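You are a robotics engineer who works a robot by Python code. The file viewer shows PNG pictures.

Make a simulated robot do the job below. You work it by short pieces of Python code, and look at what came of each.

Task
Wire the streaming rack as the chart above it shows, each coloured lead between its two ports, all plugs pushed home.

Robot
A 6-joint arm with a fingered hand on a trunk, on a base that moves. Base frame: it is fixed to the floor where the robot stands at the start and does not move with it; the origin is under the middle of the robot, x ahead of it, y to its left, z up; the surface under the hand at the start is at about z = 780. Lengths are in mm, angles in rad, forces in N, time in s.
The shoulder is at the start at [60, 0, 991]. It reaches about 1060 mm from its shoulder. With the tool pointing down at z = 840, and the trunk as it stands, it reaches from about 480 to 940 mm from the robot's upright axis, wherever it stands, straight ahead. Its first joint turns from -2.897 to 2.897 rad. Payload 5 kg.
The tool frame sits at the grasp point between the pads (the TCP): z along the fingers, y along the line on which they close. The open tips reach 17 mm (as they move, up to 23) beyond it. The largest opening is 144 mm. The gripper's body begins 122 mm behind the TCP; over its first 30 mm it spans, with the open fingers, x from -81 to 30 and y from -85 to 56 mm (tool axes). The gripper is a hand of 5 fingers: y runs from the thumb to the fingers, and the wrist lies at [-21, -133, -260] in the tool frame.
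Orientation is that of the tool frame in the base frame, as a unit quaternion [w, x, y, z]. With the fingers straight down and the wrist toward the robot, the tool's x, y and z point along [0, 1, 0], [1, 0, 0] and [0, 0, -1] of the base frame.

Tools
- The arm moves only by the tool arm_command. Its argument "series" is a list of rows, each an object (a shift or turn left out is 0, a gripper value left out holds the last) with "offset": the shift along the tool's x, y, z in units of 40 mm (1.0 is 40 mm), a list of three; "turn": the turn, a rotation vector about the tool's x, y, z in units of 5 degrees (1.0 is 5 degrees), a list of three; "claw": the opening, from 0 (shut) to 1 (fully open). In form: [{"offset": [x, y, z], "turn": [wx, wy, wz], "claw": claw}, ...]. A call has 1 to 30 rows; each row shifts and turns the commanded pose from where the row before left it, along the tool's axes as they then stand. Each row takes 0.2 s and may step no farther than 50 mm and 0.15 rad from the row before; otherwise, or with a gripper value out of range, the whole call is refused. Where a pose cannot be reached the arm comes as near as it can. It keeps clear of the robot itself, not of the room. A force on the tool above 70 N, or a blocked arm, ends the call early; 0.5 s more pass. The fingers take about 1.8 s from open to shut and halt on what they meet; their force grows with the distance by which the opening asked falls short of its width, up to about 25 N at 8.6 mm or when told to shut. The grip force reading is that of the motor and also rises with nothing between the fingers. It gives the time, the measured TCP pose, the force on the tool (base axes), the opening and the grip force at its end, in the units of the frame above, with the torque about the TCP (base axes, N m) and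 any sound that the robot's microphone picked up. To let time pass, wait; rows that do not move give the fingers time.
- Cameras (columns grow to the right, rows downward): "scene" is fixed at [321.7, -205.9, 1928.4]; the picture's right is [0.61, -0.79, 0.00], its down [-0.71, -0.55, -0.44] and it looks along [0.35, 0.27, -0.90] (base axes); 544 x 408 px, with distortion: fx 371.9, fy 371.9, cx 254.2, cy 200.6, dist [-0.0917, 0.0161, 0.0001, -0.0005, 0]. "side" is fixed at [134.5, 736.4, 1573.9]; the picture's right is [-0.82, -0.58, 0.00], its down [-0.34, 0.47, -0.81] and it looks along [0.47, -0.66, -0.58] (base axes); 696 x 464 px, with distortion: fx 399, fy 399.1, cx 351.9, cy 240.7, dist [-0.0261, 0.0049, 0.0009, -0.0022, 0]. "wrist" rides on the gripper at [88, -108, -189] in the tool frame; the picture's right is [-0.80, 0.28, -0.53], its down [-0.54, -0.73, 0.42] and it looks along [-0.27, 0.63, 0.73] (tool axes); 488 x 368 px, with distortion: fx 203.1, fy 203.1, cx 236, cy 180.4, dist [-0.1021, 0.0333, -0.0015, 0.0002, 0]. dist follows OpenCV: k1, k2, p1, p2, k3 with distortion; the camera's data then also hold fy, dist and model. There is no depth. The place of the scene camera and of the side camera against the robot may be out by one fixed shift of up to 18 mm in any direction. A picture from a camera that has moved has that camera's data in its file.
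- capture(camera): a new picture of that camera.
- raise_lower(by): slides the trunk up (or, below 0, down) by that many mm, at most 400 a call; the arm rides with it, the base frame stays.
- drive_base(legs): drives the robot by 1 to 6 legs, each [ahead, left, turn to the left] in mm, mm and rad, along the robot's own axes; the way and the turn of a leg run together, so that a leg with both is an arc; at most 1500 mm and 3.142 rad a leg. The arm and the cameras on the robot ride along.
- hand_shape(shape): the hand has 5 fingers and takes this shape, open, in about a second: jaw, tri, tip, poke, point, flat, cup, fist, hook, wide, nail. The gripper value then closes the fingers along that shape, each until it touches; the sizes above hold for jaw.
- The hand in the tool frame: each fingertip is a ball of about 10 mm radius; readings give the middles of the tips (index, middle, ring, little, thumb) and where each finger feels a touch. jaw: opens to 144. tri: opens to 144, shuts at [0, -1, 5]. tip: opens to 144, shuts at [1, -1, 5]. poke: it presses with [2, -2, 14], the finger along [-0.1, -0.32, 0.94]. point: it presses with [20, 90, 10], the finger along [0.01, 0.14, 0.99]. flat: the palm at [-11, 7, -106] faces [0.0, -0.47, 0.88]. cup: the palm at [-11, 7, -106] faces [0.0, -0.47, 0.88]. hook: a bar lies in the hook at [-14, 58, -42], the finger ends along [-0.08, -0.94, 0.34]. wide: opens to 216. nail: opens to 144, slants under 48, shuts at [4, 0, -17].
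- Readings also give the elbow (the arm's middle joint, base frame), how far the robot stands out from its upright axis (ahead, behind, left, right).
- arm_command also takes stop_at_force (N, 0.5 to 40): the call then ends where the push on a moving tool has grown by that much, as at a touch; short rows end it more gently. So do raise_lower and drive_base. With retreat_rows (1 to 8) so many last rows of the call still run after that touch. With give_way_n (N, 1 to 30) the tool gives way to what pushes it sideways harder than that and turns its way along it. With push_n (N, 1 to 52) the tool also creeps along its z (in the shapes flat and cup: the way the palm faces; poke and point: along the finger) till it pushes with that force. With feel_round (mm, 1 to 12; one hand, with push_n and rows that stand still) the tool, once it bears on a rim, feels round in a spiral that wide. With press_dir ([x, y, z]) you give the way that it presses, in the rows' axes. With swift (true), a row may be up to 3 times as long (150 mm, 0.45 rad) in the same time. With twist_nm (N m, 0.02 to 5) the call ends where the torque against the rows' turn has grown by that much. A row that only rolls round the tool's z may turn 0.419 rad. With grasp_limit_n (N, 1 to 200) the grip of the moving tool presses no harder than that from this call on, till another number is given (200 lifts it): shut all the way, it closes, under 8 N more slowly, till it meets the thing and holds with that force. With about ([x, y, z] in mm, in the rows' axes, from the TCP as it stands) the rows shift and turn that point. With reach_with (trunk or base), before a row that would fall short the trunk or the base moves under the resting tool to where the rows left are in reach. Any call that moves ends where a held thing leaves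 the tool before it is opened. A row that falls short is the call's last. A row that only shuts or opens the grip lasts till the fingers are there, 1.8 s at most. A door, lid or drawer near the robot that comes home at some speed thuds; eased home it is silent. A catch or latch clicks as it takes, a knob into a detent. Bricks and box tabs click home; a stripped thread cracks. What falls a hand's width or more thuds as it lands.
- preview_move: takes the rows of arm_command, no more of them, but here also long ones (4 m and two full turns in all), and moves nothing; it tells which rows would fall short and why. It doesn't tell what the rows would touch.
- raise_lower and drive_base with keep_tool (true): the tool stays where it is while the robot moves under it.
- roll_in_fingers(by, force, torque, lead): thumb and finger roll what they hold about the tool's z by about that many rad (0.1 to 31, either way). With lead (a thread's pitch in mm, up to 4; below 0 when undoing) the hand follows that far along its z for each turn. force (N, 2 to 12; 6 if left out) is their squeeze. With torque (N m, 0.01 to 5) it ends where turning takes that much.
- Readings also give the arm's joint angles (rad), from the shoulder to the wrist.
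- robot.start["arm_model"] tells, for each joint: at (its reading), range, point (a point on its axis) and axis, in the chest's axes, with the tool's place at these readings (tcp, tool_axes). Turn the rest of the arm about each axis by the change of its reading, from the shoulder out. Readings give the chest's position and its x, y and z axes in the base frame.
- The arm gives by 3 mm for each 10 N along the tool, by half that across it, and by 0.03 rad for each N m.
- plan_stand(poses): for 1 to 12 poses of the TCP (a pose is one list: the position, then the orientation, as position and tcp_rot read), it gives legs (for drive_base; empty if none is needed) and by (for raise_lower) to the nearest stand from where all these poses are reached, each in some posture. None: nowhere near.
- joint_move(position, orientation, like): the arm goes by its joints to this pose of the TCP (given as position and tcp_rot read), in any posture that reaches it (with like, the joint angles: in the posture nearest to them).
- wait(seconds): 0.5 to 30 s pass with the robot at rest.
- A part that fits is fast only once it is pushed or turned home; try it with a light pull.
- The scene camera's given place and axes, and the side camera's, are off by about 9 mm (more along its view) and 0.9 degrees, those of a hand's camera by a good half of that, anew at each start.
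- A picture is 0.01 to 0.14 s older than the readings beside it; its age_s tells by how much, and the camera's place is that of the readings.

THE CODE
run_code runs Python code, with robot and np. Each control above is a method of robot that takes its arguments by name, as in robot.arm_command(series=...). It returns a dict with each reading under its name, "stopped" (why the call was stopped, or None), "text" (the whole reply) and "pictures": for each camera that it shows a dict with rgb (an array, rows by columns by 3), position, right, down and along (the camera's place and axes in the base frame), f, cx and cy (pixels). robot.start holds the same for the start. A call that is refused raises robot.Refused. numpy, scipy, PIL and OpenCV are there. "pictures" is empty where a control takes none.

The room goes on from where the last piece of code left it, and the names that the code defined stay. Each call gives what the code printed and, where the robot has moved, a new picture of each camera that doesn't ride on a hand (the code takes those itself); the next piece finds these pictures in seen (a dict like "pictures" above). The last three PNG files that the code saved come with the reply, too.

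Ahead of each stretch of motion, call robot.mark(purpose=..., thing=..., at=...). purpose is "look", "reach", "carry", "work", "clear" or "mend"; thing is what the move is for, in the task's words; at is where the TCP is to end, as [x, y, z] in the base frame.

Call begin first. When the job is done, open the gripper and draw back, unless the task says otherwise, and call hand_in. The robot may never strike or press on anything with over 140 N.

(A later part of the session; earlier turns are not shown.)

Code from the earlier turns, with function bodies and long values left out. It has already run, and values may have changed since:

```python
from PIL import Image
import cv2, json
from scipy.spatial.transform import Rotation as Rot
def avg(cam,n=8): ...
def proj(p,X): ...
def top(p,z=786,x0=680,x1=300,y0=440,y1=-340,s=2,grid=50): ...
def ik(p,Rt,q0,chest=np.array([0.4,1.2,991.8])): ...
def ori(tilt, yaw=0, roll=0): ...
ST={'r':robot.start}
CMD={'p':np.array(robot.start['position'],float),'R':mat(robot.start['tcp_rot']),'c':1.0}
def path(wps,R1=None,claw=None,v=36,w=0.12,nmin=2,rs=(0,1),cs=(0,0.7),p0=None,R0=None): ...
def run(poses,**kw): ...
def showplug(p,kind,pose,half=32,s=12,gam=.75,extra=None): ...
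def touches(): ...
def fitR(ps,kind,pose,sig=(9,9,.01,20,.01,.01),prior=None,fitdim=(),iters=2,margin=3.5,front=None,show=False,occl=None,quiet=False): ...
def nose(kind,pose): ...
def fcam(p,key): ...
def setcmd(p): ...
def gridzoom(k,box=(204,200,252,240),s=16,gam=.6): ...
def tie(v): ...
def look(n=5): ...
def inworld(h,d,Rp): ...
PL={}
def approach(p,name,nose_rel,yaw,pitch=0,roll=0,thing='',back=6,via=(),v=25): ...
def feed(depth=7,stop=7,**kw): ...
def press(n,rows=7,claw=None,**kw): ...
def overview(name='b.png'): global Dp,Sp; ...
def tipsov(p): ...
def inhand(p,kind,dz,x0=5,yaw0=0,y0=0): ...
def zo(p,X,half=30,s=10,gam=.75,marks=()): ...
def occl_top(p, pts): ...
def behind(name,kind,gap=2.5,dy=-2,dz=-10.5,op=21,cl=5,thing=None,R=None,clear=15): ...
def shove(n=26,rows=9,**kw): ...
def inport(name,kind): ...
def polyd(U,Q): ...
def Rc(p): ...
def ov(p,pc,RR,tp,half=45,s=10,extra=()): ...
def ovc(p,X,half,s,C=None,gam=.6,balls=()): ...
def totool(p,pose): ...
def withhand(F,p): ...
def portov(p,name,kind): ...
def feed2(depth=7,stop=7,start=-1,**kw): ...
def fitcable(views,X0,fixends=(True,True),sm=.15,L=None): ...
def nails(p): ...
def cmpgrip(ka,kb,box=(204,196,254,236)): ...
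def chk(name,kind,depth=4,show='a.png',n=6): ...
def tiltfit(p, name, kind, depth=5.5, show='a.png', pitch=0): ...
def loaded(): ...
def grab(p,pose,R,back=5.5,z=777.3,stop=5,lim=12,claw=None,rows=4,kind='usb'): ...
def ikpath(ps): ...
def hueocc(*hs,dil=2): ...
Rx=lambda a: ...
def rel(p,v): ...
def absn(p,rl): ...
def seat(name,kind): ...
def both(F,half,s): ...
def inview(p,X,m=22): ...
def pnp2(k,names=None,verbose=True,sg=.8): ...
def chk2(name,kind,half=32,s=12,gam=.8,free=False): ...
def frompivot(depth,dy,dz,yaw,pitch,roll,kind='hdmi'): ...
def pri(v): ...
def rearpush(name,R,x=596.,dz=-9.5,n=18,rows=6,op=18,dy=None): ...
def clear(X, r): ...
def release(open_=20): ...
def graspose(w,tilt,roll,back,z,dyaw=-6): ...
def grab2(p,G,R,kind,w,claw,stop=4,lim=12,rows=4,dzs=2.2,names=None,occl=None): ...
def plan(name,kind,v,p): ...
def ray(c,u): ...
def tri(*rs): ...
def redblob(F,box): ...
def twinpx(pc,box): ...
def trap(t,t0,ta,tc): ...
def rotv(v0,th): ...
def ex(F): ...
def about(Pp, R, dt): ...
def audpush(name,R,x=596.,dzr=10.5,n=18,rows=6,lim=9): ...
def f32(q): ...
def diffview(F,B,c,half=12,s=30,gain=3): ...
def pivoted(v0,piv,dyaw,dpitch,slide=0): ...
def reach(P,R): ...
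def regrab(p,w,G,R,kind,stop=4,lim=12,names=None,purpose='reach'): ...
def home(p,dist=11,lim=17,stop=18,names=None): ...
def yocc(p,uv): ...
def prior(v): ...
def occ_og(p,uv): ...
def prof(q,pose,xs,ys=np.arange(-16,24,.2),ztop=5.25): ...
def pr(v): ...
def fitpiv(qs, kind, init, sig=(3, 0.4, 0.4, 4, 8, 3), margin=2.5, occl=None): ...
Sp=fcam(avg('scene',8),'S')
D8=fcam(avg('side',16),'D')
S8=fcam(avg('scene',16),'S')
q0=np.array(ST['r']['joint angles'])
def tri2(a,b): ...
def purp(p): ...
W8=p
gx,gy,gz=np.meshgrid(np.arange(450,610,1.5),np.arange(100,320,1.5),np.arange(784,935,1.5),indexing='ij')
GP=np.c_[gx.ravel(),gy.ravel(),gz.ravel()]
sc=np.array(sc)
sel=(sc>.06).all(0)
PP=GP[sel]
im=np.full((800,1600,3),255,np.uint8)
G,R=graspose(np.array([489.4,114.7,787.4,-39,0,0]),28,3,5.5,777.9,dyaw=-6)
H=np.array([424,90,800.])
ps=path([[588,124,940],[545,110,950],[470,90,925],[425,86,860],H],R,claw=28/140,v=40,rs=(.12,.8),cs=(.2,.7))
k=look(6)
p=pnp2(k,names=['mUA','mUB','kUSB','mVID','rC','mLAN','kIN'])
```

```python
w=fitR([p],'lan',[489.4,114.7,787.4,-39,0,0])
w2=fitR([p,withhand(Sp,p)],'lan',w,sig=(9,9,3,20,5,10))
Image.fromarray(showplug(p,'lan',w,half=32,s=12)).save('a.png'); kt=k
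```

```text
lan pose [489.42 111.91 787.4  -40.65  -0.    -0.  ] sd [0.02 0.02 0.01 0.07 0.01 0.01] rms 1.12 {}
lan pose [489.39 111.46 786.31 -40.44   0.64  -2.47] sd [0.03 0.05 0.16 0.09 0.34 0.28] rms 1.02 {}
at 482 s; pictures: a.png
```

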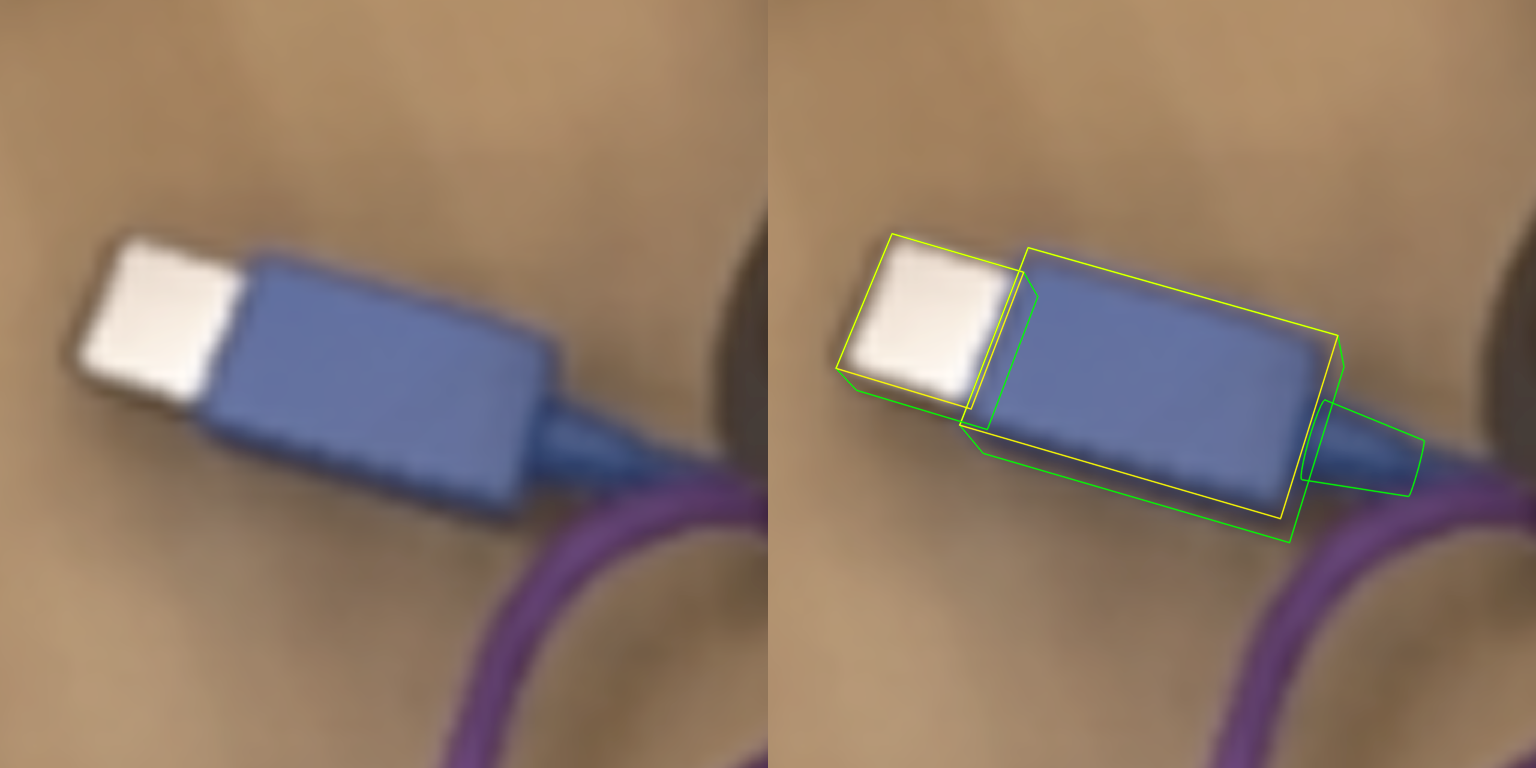

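```python
w=np.array([489.4,111.7,787.4,-40.5,0,0]); G,R=graspose(w,28,3,5.5,777.9,dyaw=-6); print(G)
setcmd(p); robot.mark(purpose='reach',thing=PL['thing'],at=[float(x) for x in G])
r=run(path([[440,95,794],[465,106,793],G+[0,0,15]],R,v=11)); touches()
k=look(6); p=pnp2(k,names=['mUA','mUB','kUSB','mVID','rC','mLAN','kIN'])
w1=fitR([p],'lan',w)
Image.fromarray(showplug(p,'lan',w1,half=40,s=10)).save('a.png')
Image.fromarray(np.array(Image.fromarray(p['rgb']).resize((1464,1104),Image.LANCZOS))).save('c.png'); overview('b.png')
```

```text
[485.05 115.07 777.9 ]
t 483.5 p [484.7, 116.1, 792.2] F [-0.3, 0.2, -0.2] T [-0.02, 0.02, 0.03] open 27.5 grip 0.1 stop None
  > joints allow a turn about the tool's z of: [0.175, -1.92]
   meas-cmd [-0.35  1.03 -0.7 ] deg [0.39 0.09 0.24] tips [3.0, 24.9, -15.7] [3.1, -25.1, -18.0]
pnp2 177 ['mUA', 'mUB', 'mVID', 'mLAN'] 3 d [0.12 0.83 0.25] sd [0.24 0.18 0.37] res [ 1.   0.4 -0.7  2.1 -0.3 -1.2  1.1  0.6 -0.3  0.4 -0.1 -0.6 -0.9 -0.8] true tcp [485.57 115.41 792.77] cmd [485.05 115.07 792.9 ]
lan pose [489.38 112.25 787.4  -39.73  -0.    -0.  ] sd [0.03 0.03 0.01 0.12 0.01 0.01] rms 0.93 {}
at 484 s; pictures: scene, side, a.png, c.png, b.png
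```

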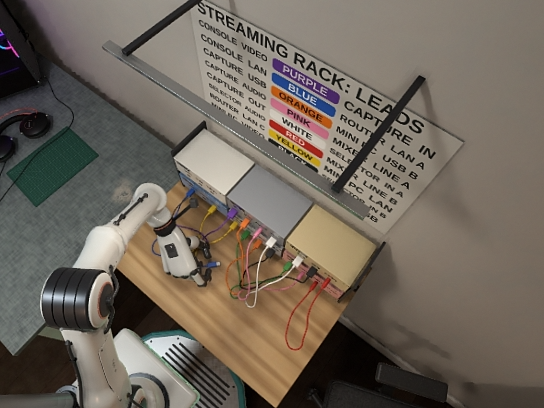

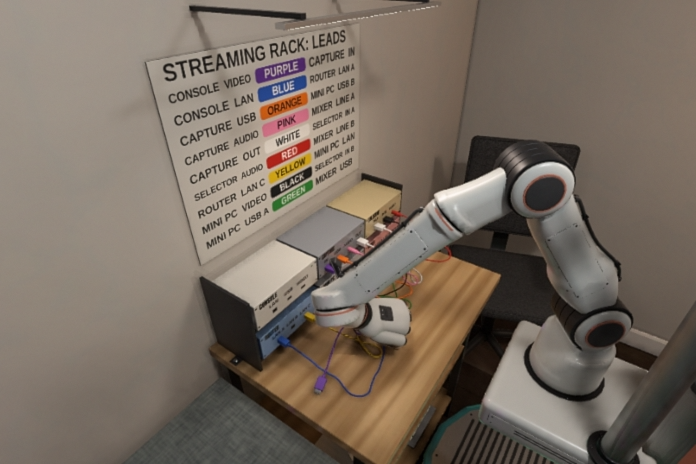

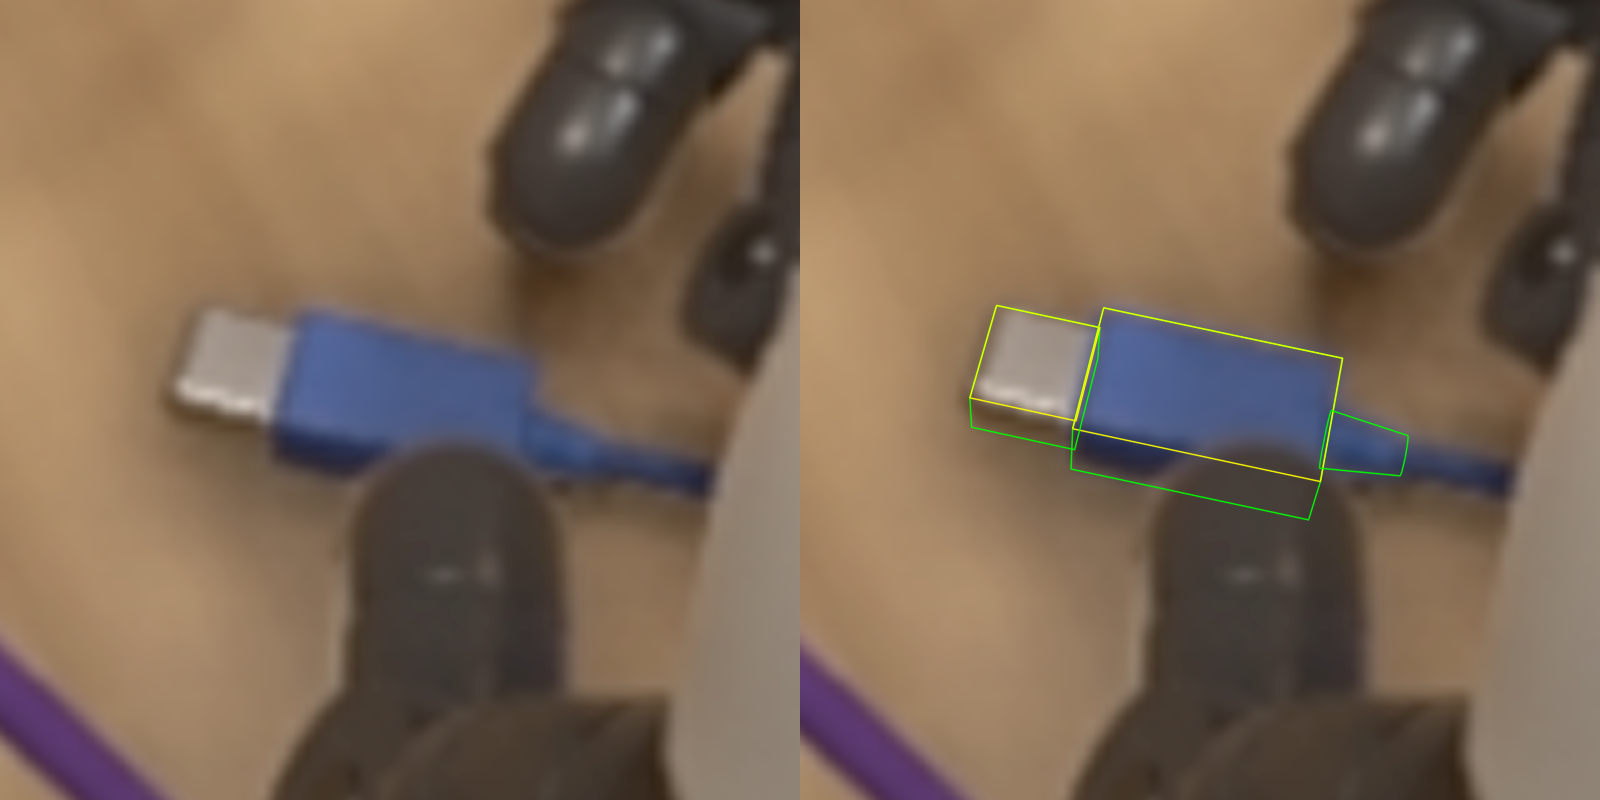

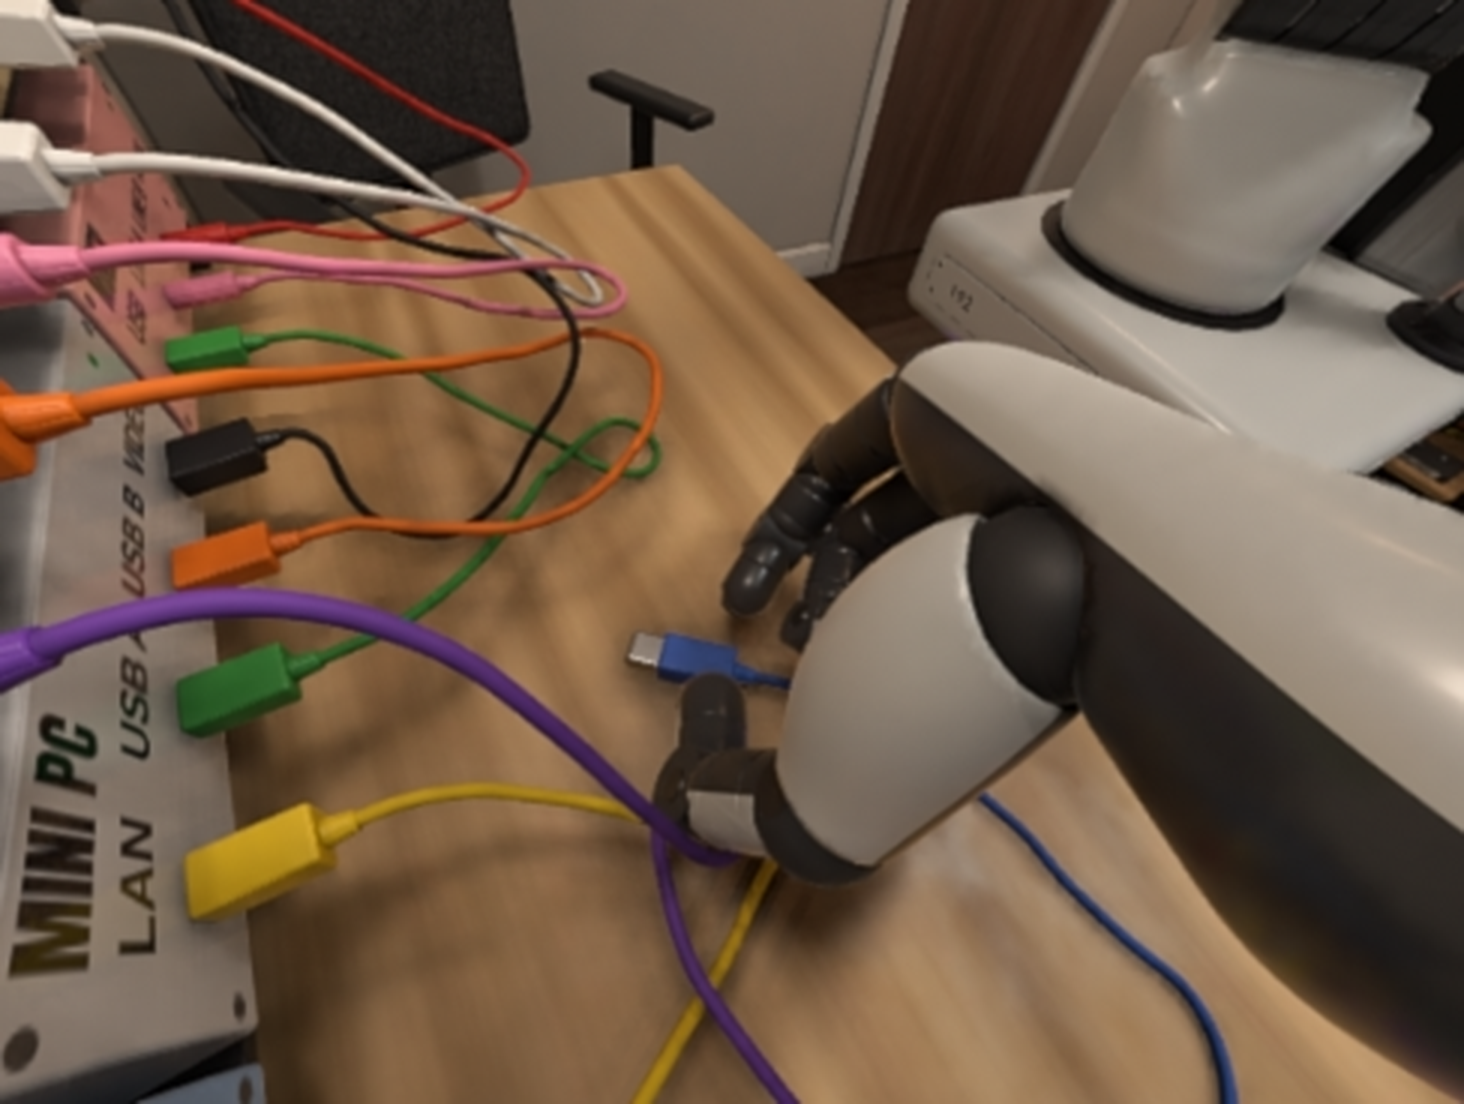

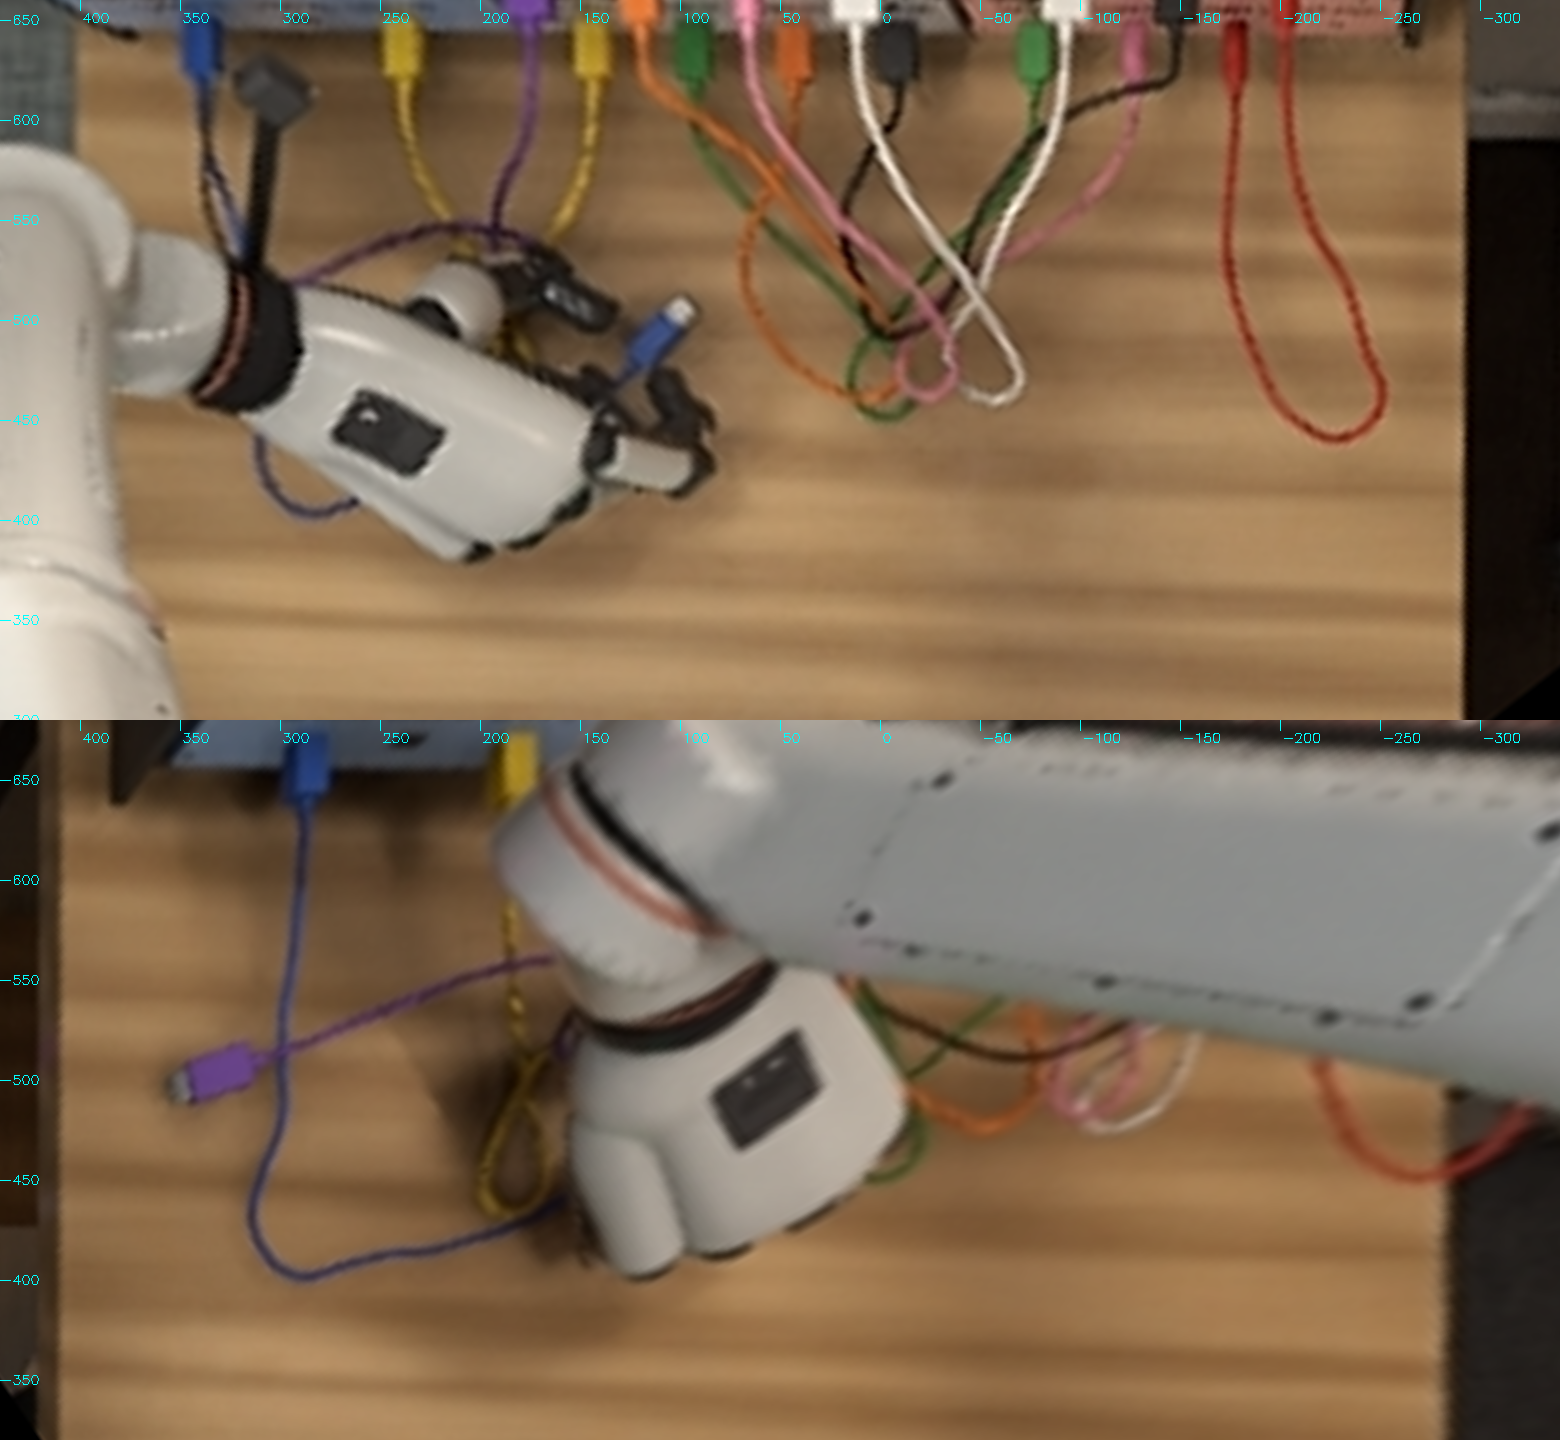

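```python
w=np.array([489.4,112.2,787.4,-40,0,0]); G,R=graspose(w,28,3,5.5,777.9,dyaw=-6); print(G)
NM=['mUA','mUB','mVID','mLAN']
o=grab2(p,G,R,'lan',w,26/140,names=NM)
if o: k,p,v=o; kg=k; print(ST['r']['text'].split('touch:')[1].split('\n')[0])
```

```text
[485.02 115.53 777.9 ]
t 484.9 p [486.4, 115.2, 776.4] F [0.6, -0.8, 0.1] T [0.05, 0.01, -0.04] open 26.9 grip 0.0 stop None
  > joints allow a turn about the tool's z of: [0.0, -1.92]
   meas-cmd [ 1.38 -0.33 -1.5 ] deg [ 0.25 -0.25 -0.28] tips [3.0, 24.9, -15.7] [3.3, -24.7, -17.0]
t 487.0 p [486.3, 115.2, 776.6] F [0.0, 0.3, 0.0] T [-0.02, 0.0, 0.03] open 8.2 grip 12.1 stop None
  > mean force: [-0.14, -0.11, 0.29]
  > touch: [[3.2, 6.0, -13.6], -, -, -, [2.8, -8.7, -15.4]]
  > joints allow a turn about the tool's z of: [0.0, -1.92]
   meas-cmd [ 1.28 -0.33 -1.3 ] deg [ 0.15 -0.2  -0.31] tips [4.8, 14.2, -14.6] [3.1, -17.3, -18.3]
touch world [[479.0, 113.1, 789.8], None, None, None, [488.7, 124.0, 792.0]]
pnp2 178 ['mUA', 'mUB', 'mVID', 'mLAN'] 3 d [-0.57 -0.25  0.25] sd [0.21 0.2  0.35] res [ 1.6  0.4 -1.6  1.8  0.4 -1.2  1.   0.  -2.4  0.1  0.  -0.5 -0.1 -0.3] true tcp [485.59 115.12 777.67] cmd [485.02 115.53 777.9 ]
lan pose [489.98 112.35 787.4  -38.64  -0.    -0.  ] sd [0.03 0.04 0.01 0.16 0.01 0.01] rms 1.00 {}
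tcp in plug [-5.16 -0.57 -9.73] nails [array([-4.56, -8.31, -2.95]), array([-5.15,  8.3 , -0.44])]
 [[3.2, 6.0, -13.6], -, -, -, [2.8, -8.7, -15.4]]
at 487 s; pictures: scene, side, a.png
```

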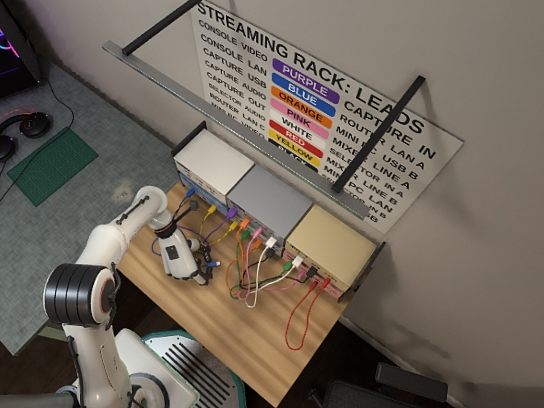

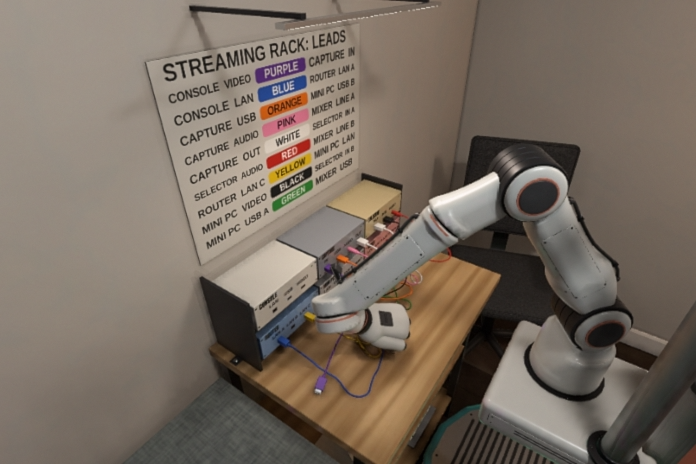

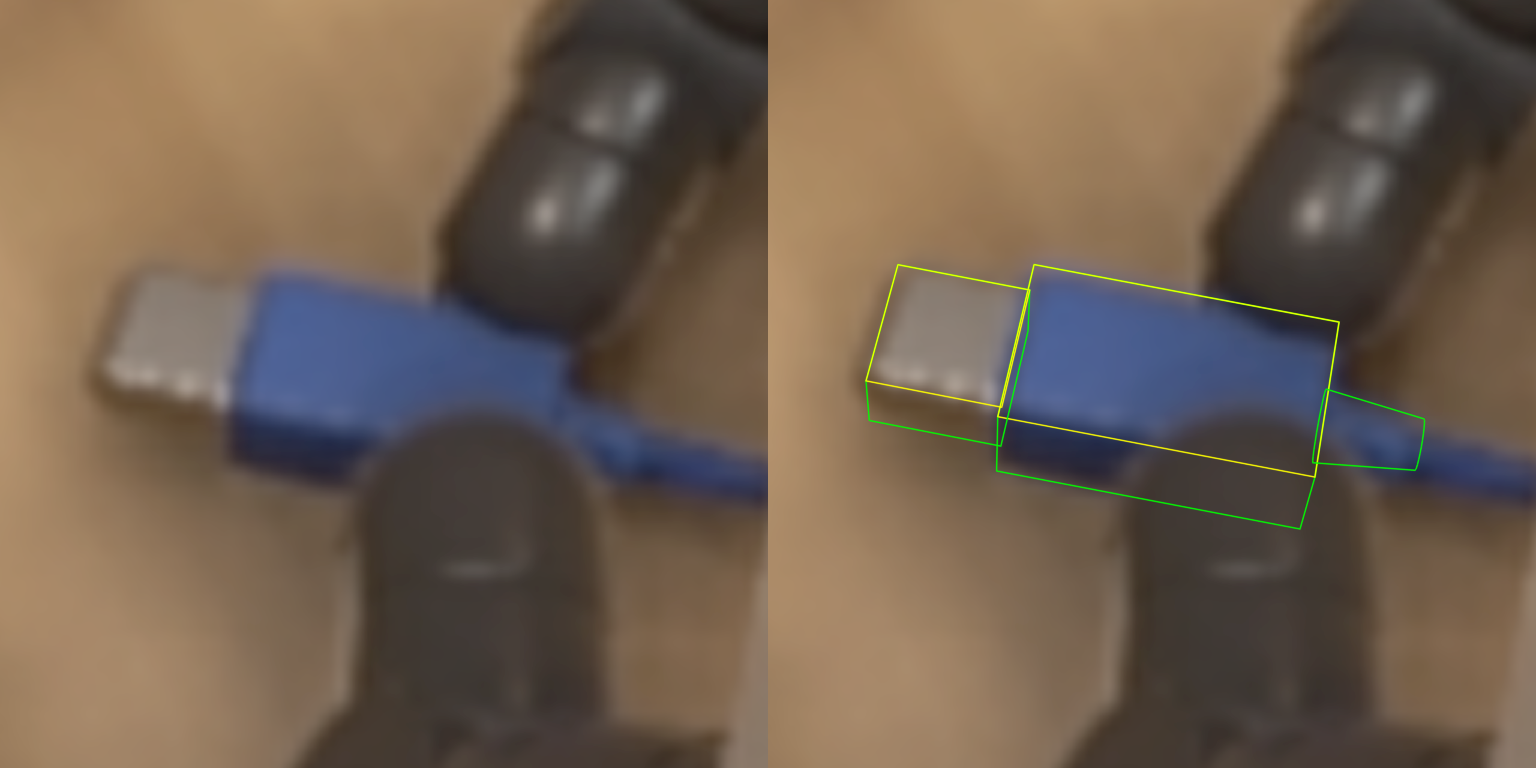

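```python
RL=rel(p,v); port,Rw,T0=plan('cLAN','lan',v,p); print(port,T0,Rot.from_matrix(Rw@ori(28,-6).T).as_rotvec(degrees=True))
setcmd(p); P0=CMD['p'].copy()
ps0=[(P0+[-1,-1,4],CMD['R'],None),(P0+[-5,-3,10],CMD['R'],None)]
ps=ps0+path([[462,103,798],[438,100,830],[432,150,890],[455,250,920],[520,310,925],T0-[14,0,0]],Rw,v=30,rs=(.12,.7),p0=ps0[-1][0]); ikpath(ps); print(len(ps))
print(min(min(clear(a+b@[88,-108,-189],22),clear(a+b@[-21,-133,-260],60)) for a,b,c in ps))
robot.mark(purpose='carry',thing=PL['thing'],at=[float(x) for x in T0])
r=run(ps); touches()
LM2=['rA','rC','mLAN','kIN','kUSB','mUA']
k=look(6); p=pnp2(k,names=LM2); cmpgrip(kg,k,box=(200,190,260,236))
v0=absn(p,RL); print(v0,'nose',nose('lan',v0)-port)
v=fitR([p],'lan',v0,sig=(3,3,3,6,6,6)); print('nose',nose('lan',v)-port)
Image.fromarray(showplug(p,'lan',v0,half=36,s=11,extra=portov(p,'cLAN','lan'))).save('a.png'); overview('b.png')
```

```text
[636.01 315.64 929.97] [605.09 315.22 920.24] [ 3.18 -0.33 -1.81]
max err 1.5725671413948523e-11
20
67.02015455680159
t 491.5 p [592.3, 316.9, 919.0] F [-0.2, 0.8, -0.4] T [0.02, -0.05, 0.01] open 8.1 grip 11.7 stop None
  > touch: [[3.1, 6.1, -13.8], -, -, -, [2.6, -9.0, -15.7]]
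  > joints allow a turn about the tool's z of: [1.222, -2.443]
   meas-cmd [ 1.21  1.68 -1.24] deg [ 0.14  0.42 -0.22] tips [4.8, 14.2, -14.6] [3.1, -17.3, -18.3]
touch world [[587.7, 310.6, 932.3], None, None, None, [588.5, 325.6, 934.6]]
pnp2 179 ['rA', 'rC', 'mLAN', 'kIN', 'kUSB', 'mUA'] 3 d [2.26 0.41 0.61] sd [0.2  0.41 0.52] res [ 0.8  0.   0.3  1.7  1.6  0.9 -1.1 -0.4 -2.1 -0.  -0.7  0.1 -0.3  1.2  0.1 -1.7  0.  -1.4] true tcp [593.4  315.07 919.42] cmd [591.09 315.22 920.24]
[598.62 315.57 929.13  -0.52  -0.28   0.14] nose [-11.64  -0.31  -0.97]
lan pose [598.31 313.95 926.87  -2.68  -5.15   1.22] sd [0.04 0.13 0.27 0.18 0.29 0.4 ] rms 1.02 {}
nose [-12.08  -2.89  -5.41]
at 492 s; pictures: scene, side, c.png, a.png, b.png
```

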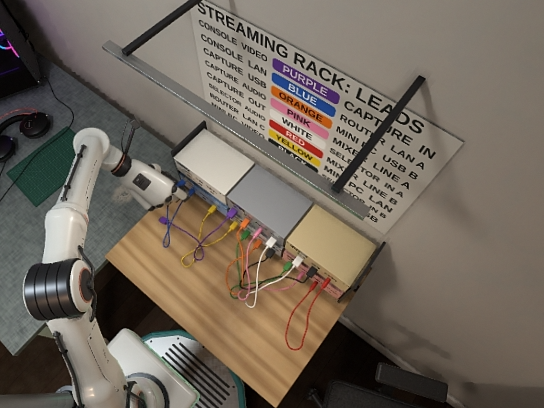

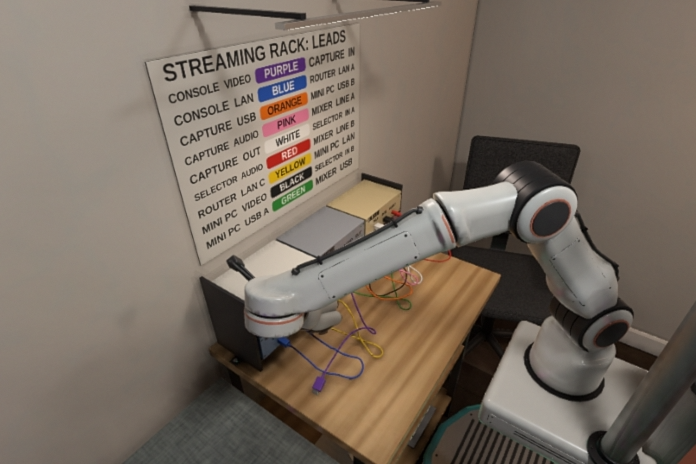

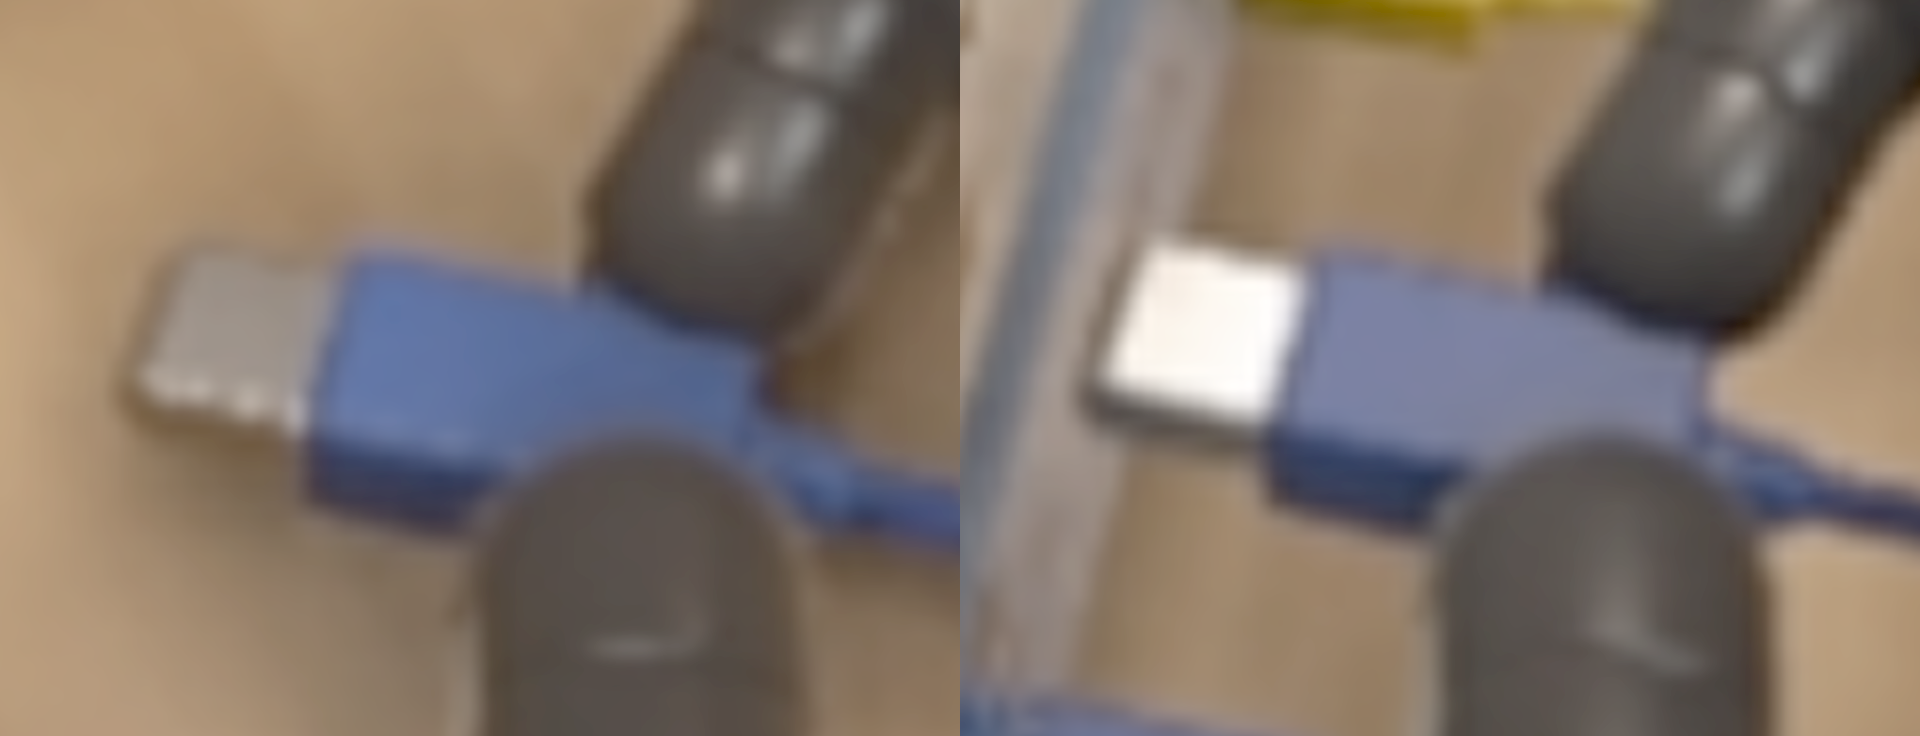

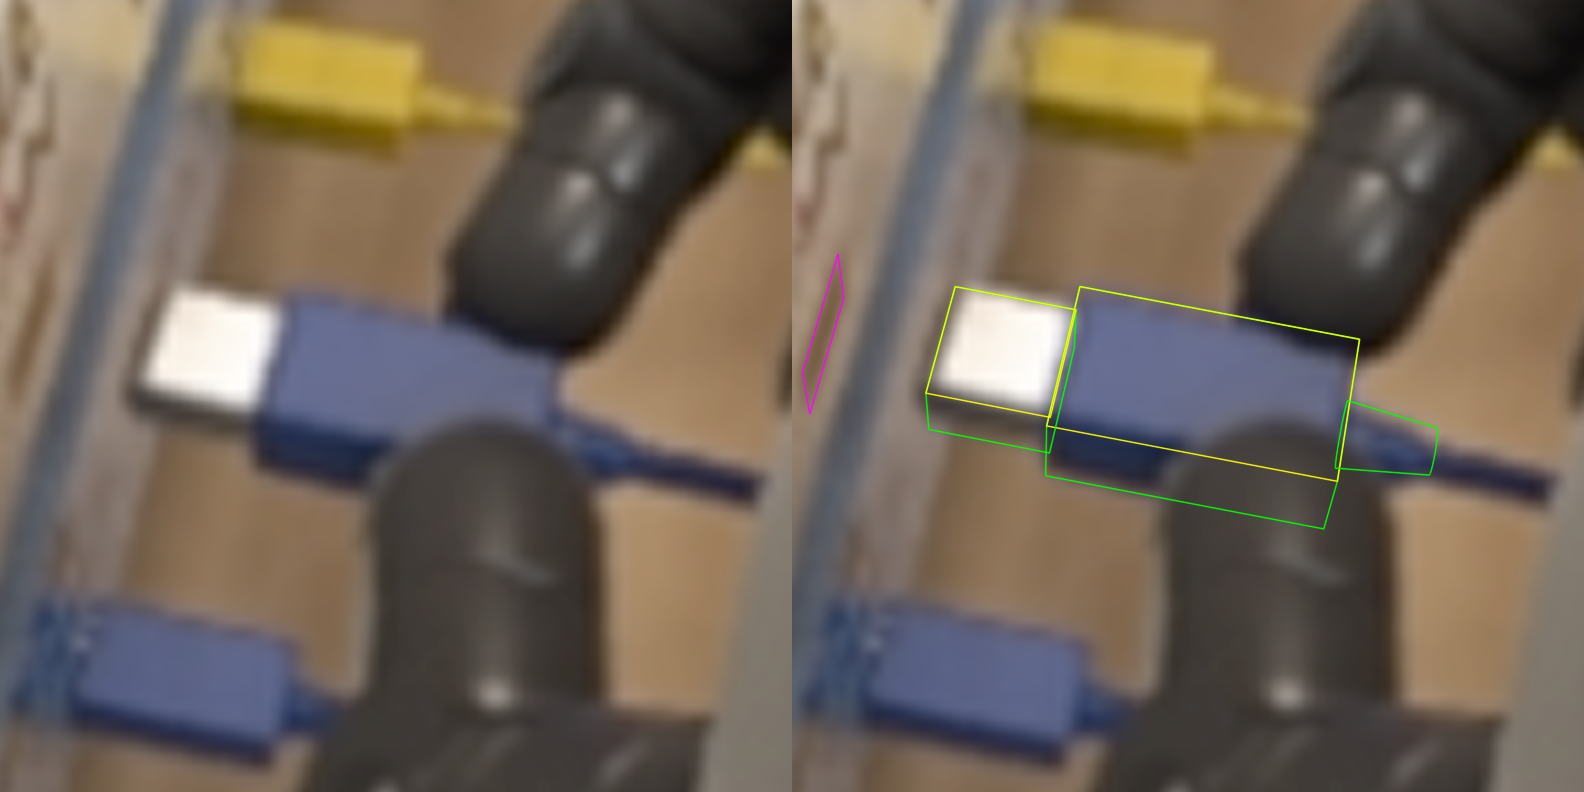

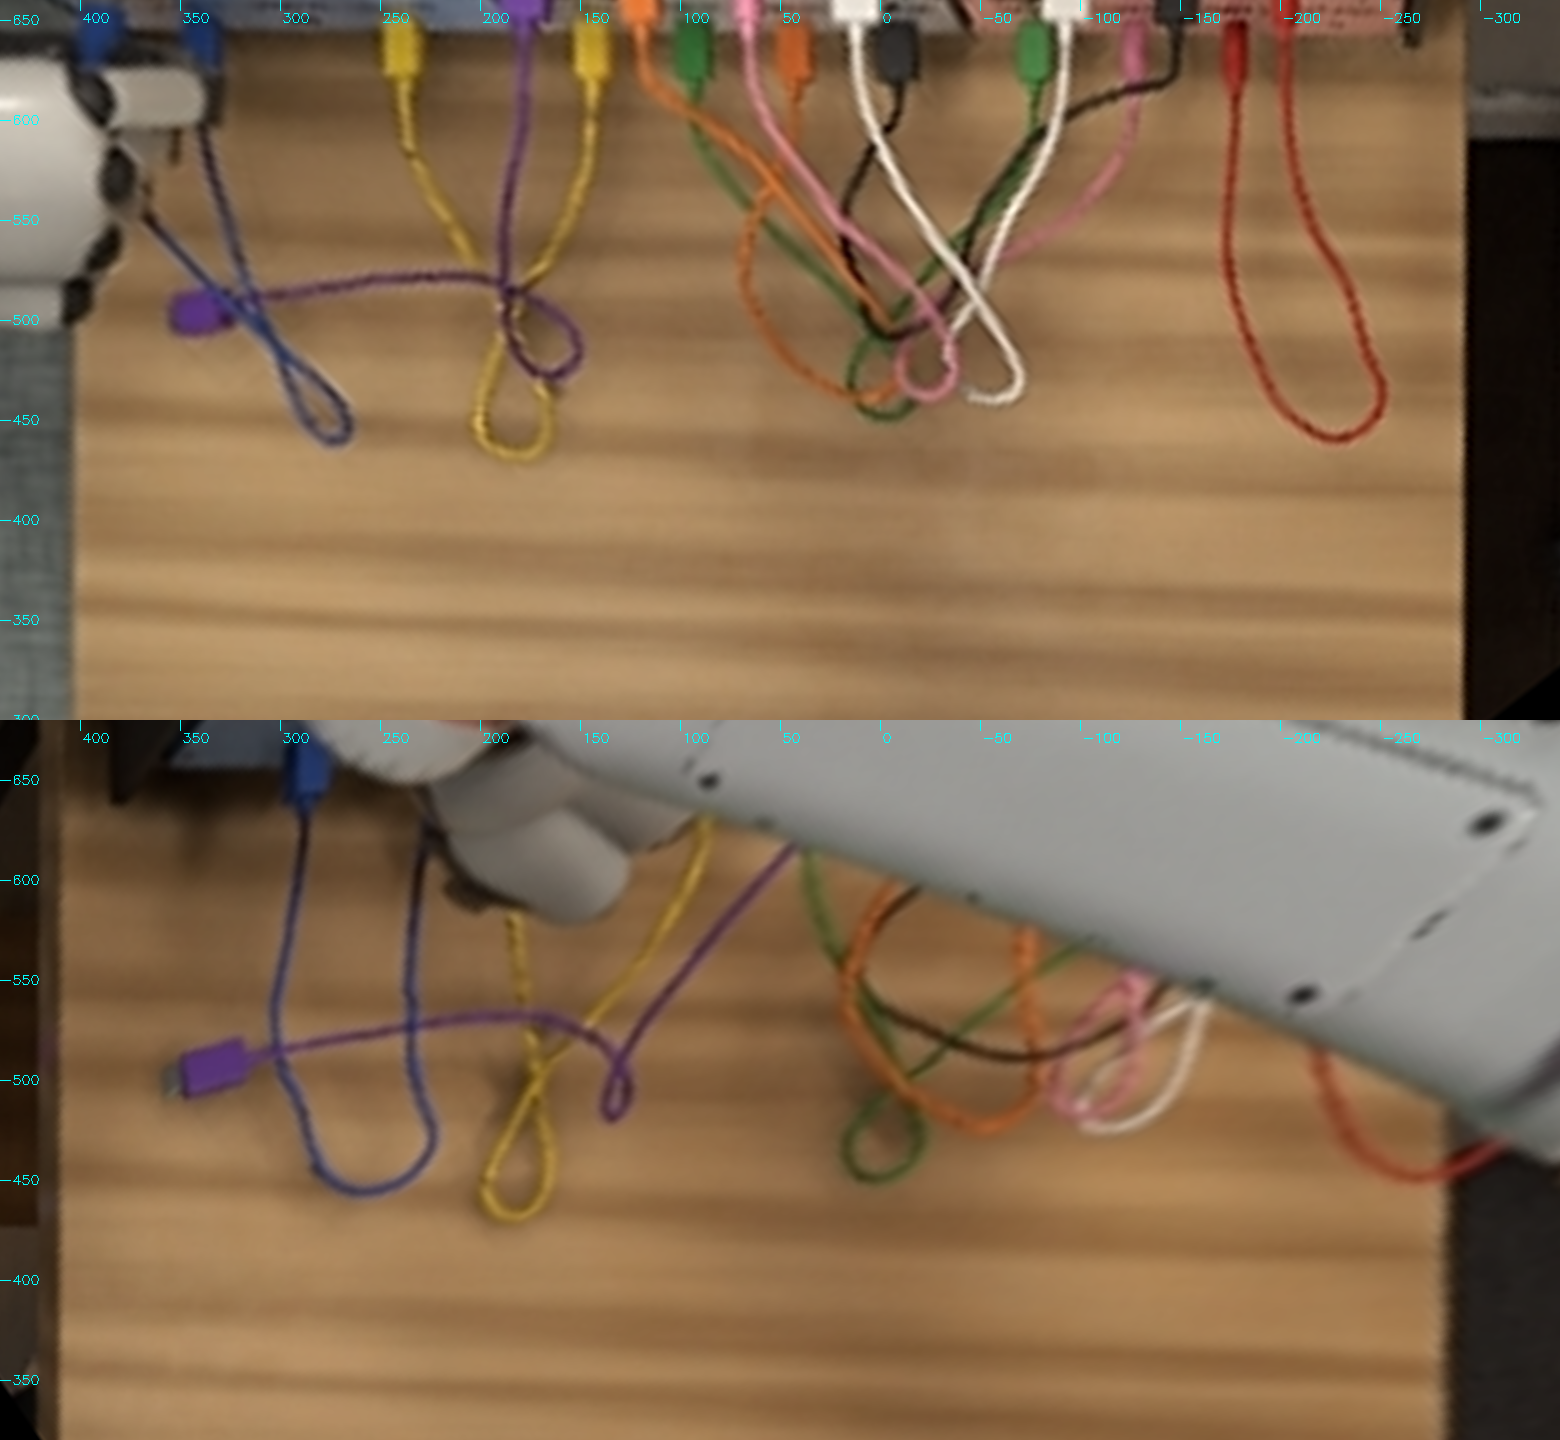

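```python
S8=withhand(fcam(avg('scene',16),'S'),p)
vs=fitR([S8],'lan',v0,sig=(3,3,.01,.01,.01,.01)); print(vs-v0)
s_=seat('rA','lan'); vr=fitR([S8],'lan',s_,sig=(3,3,.01,.01,.01,.01)); print(vr-s_)
Image.fromarray(showplug(S8,'lan',v0,half=20,s=20,extra=portov(S8,'cLAN','lan'))).save('a.png')
print(nose('lan',v0)-p['tcp'])
```

```text
lan pose [598.64 315.23 929.13  -0.52  -0.28   0.14] sd [0.17 0.19 0.01 0.01 0.01 0.01] rms 1.81 {}
[ 0.02 -0.34 -0.   -0.   -0.    0.  ]
lan pose [630.33 315.66 835.08  -0.26   0.     0.  ] sd [0.29 0.24 0.01 0.01 0.01 0.01] rms 1.99 {}
[8.37 0.02 0.   0.   0.   0.  ]
[30.97  0.27  9.58]
at 492 s; pictures: a.png
```

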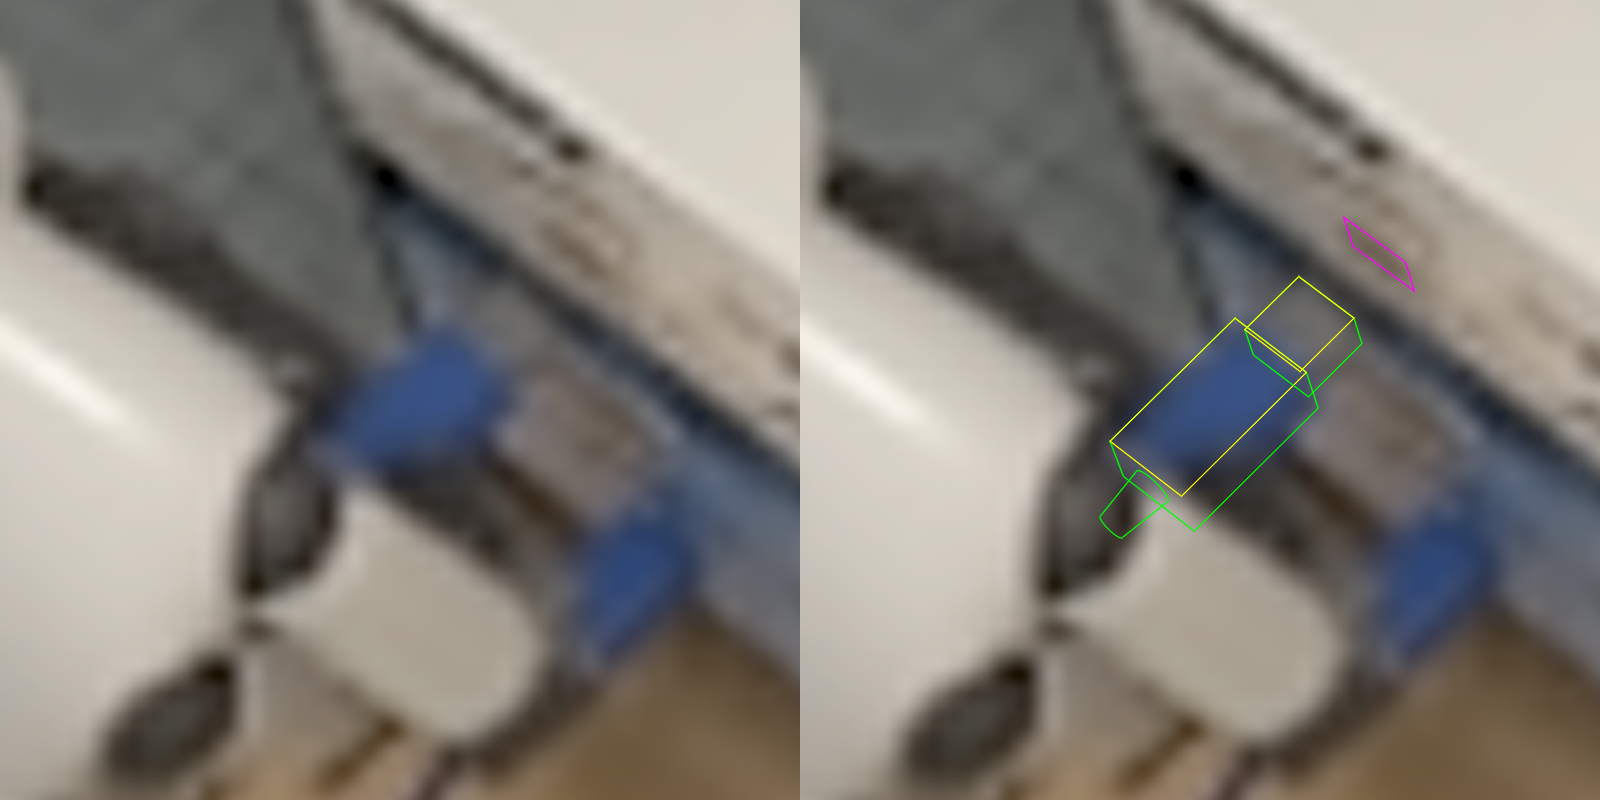

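```python
approach(p,'cLAN',[31.1,0.1,9.5],-0.7,-0.3,0.1,thing=PL['thing'],back=4,v=8)
k=look(6); p=pnp2(k,names=LM2); v0=absn(p,RL); print(v0,'nose',nose('lan',v0)-port); cmpgrip(kg,k,box=(200,190,260,236))
Image.fromarray(showplug(p,'lan',v0,half=36,s=11,extra=portov(p,'cLAN','lan'))).save('a.png')
```

```text
t 492.3 p [599.1, 316.2, 918.8] F [-0.4, 0.0, 0.1] T [0.02, 0.0, -0.01] open 8.1 grip 12.2 stop None
  > touch: [[3.0, 6.2, -14.3], -, -, -, [2.3, -9.6, -16.2]]
  > joints allow a turn about the tool's z of: [1.222, -2.443]
   meas-cmd [-1.86  0.91 -1.5 ] deg [-0.4   0.13  0.06] tips [4.8, 14.2, -14.6] [3.1, -17.3, -18.3]
off [-5.86  0.91 -1.5 ]
pnp2 180 ['rA', 'rC', 'mLAN', 'kIN', 'kUSB', 'mUA'] 1 d [ 0.28 -0.5   0.2 ] sd [0.25 0.39 0.49] res [ 1.2  0.   1.5  1.4  1.1  0.6 -0.7 -0.2 -2.1 -0.2 -0.1 -0.1 -0.6 -0.9] true tcp [600.09 315.63 920.22] cmd [600.96 315.29 920.3 ]
[605.26 316.27 929.95   0.1   -0.    -0.34] nose [-5.    0.67 -0.02]
at 492 s; pictures: scene, side, c.png, a.png
```

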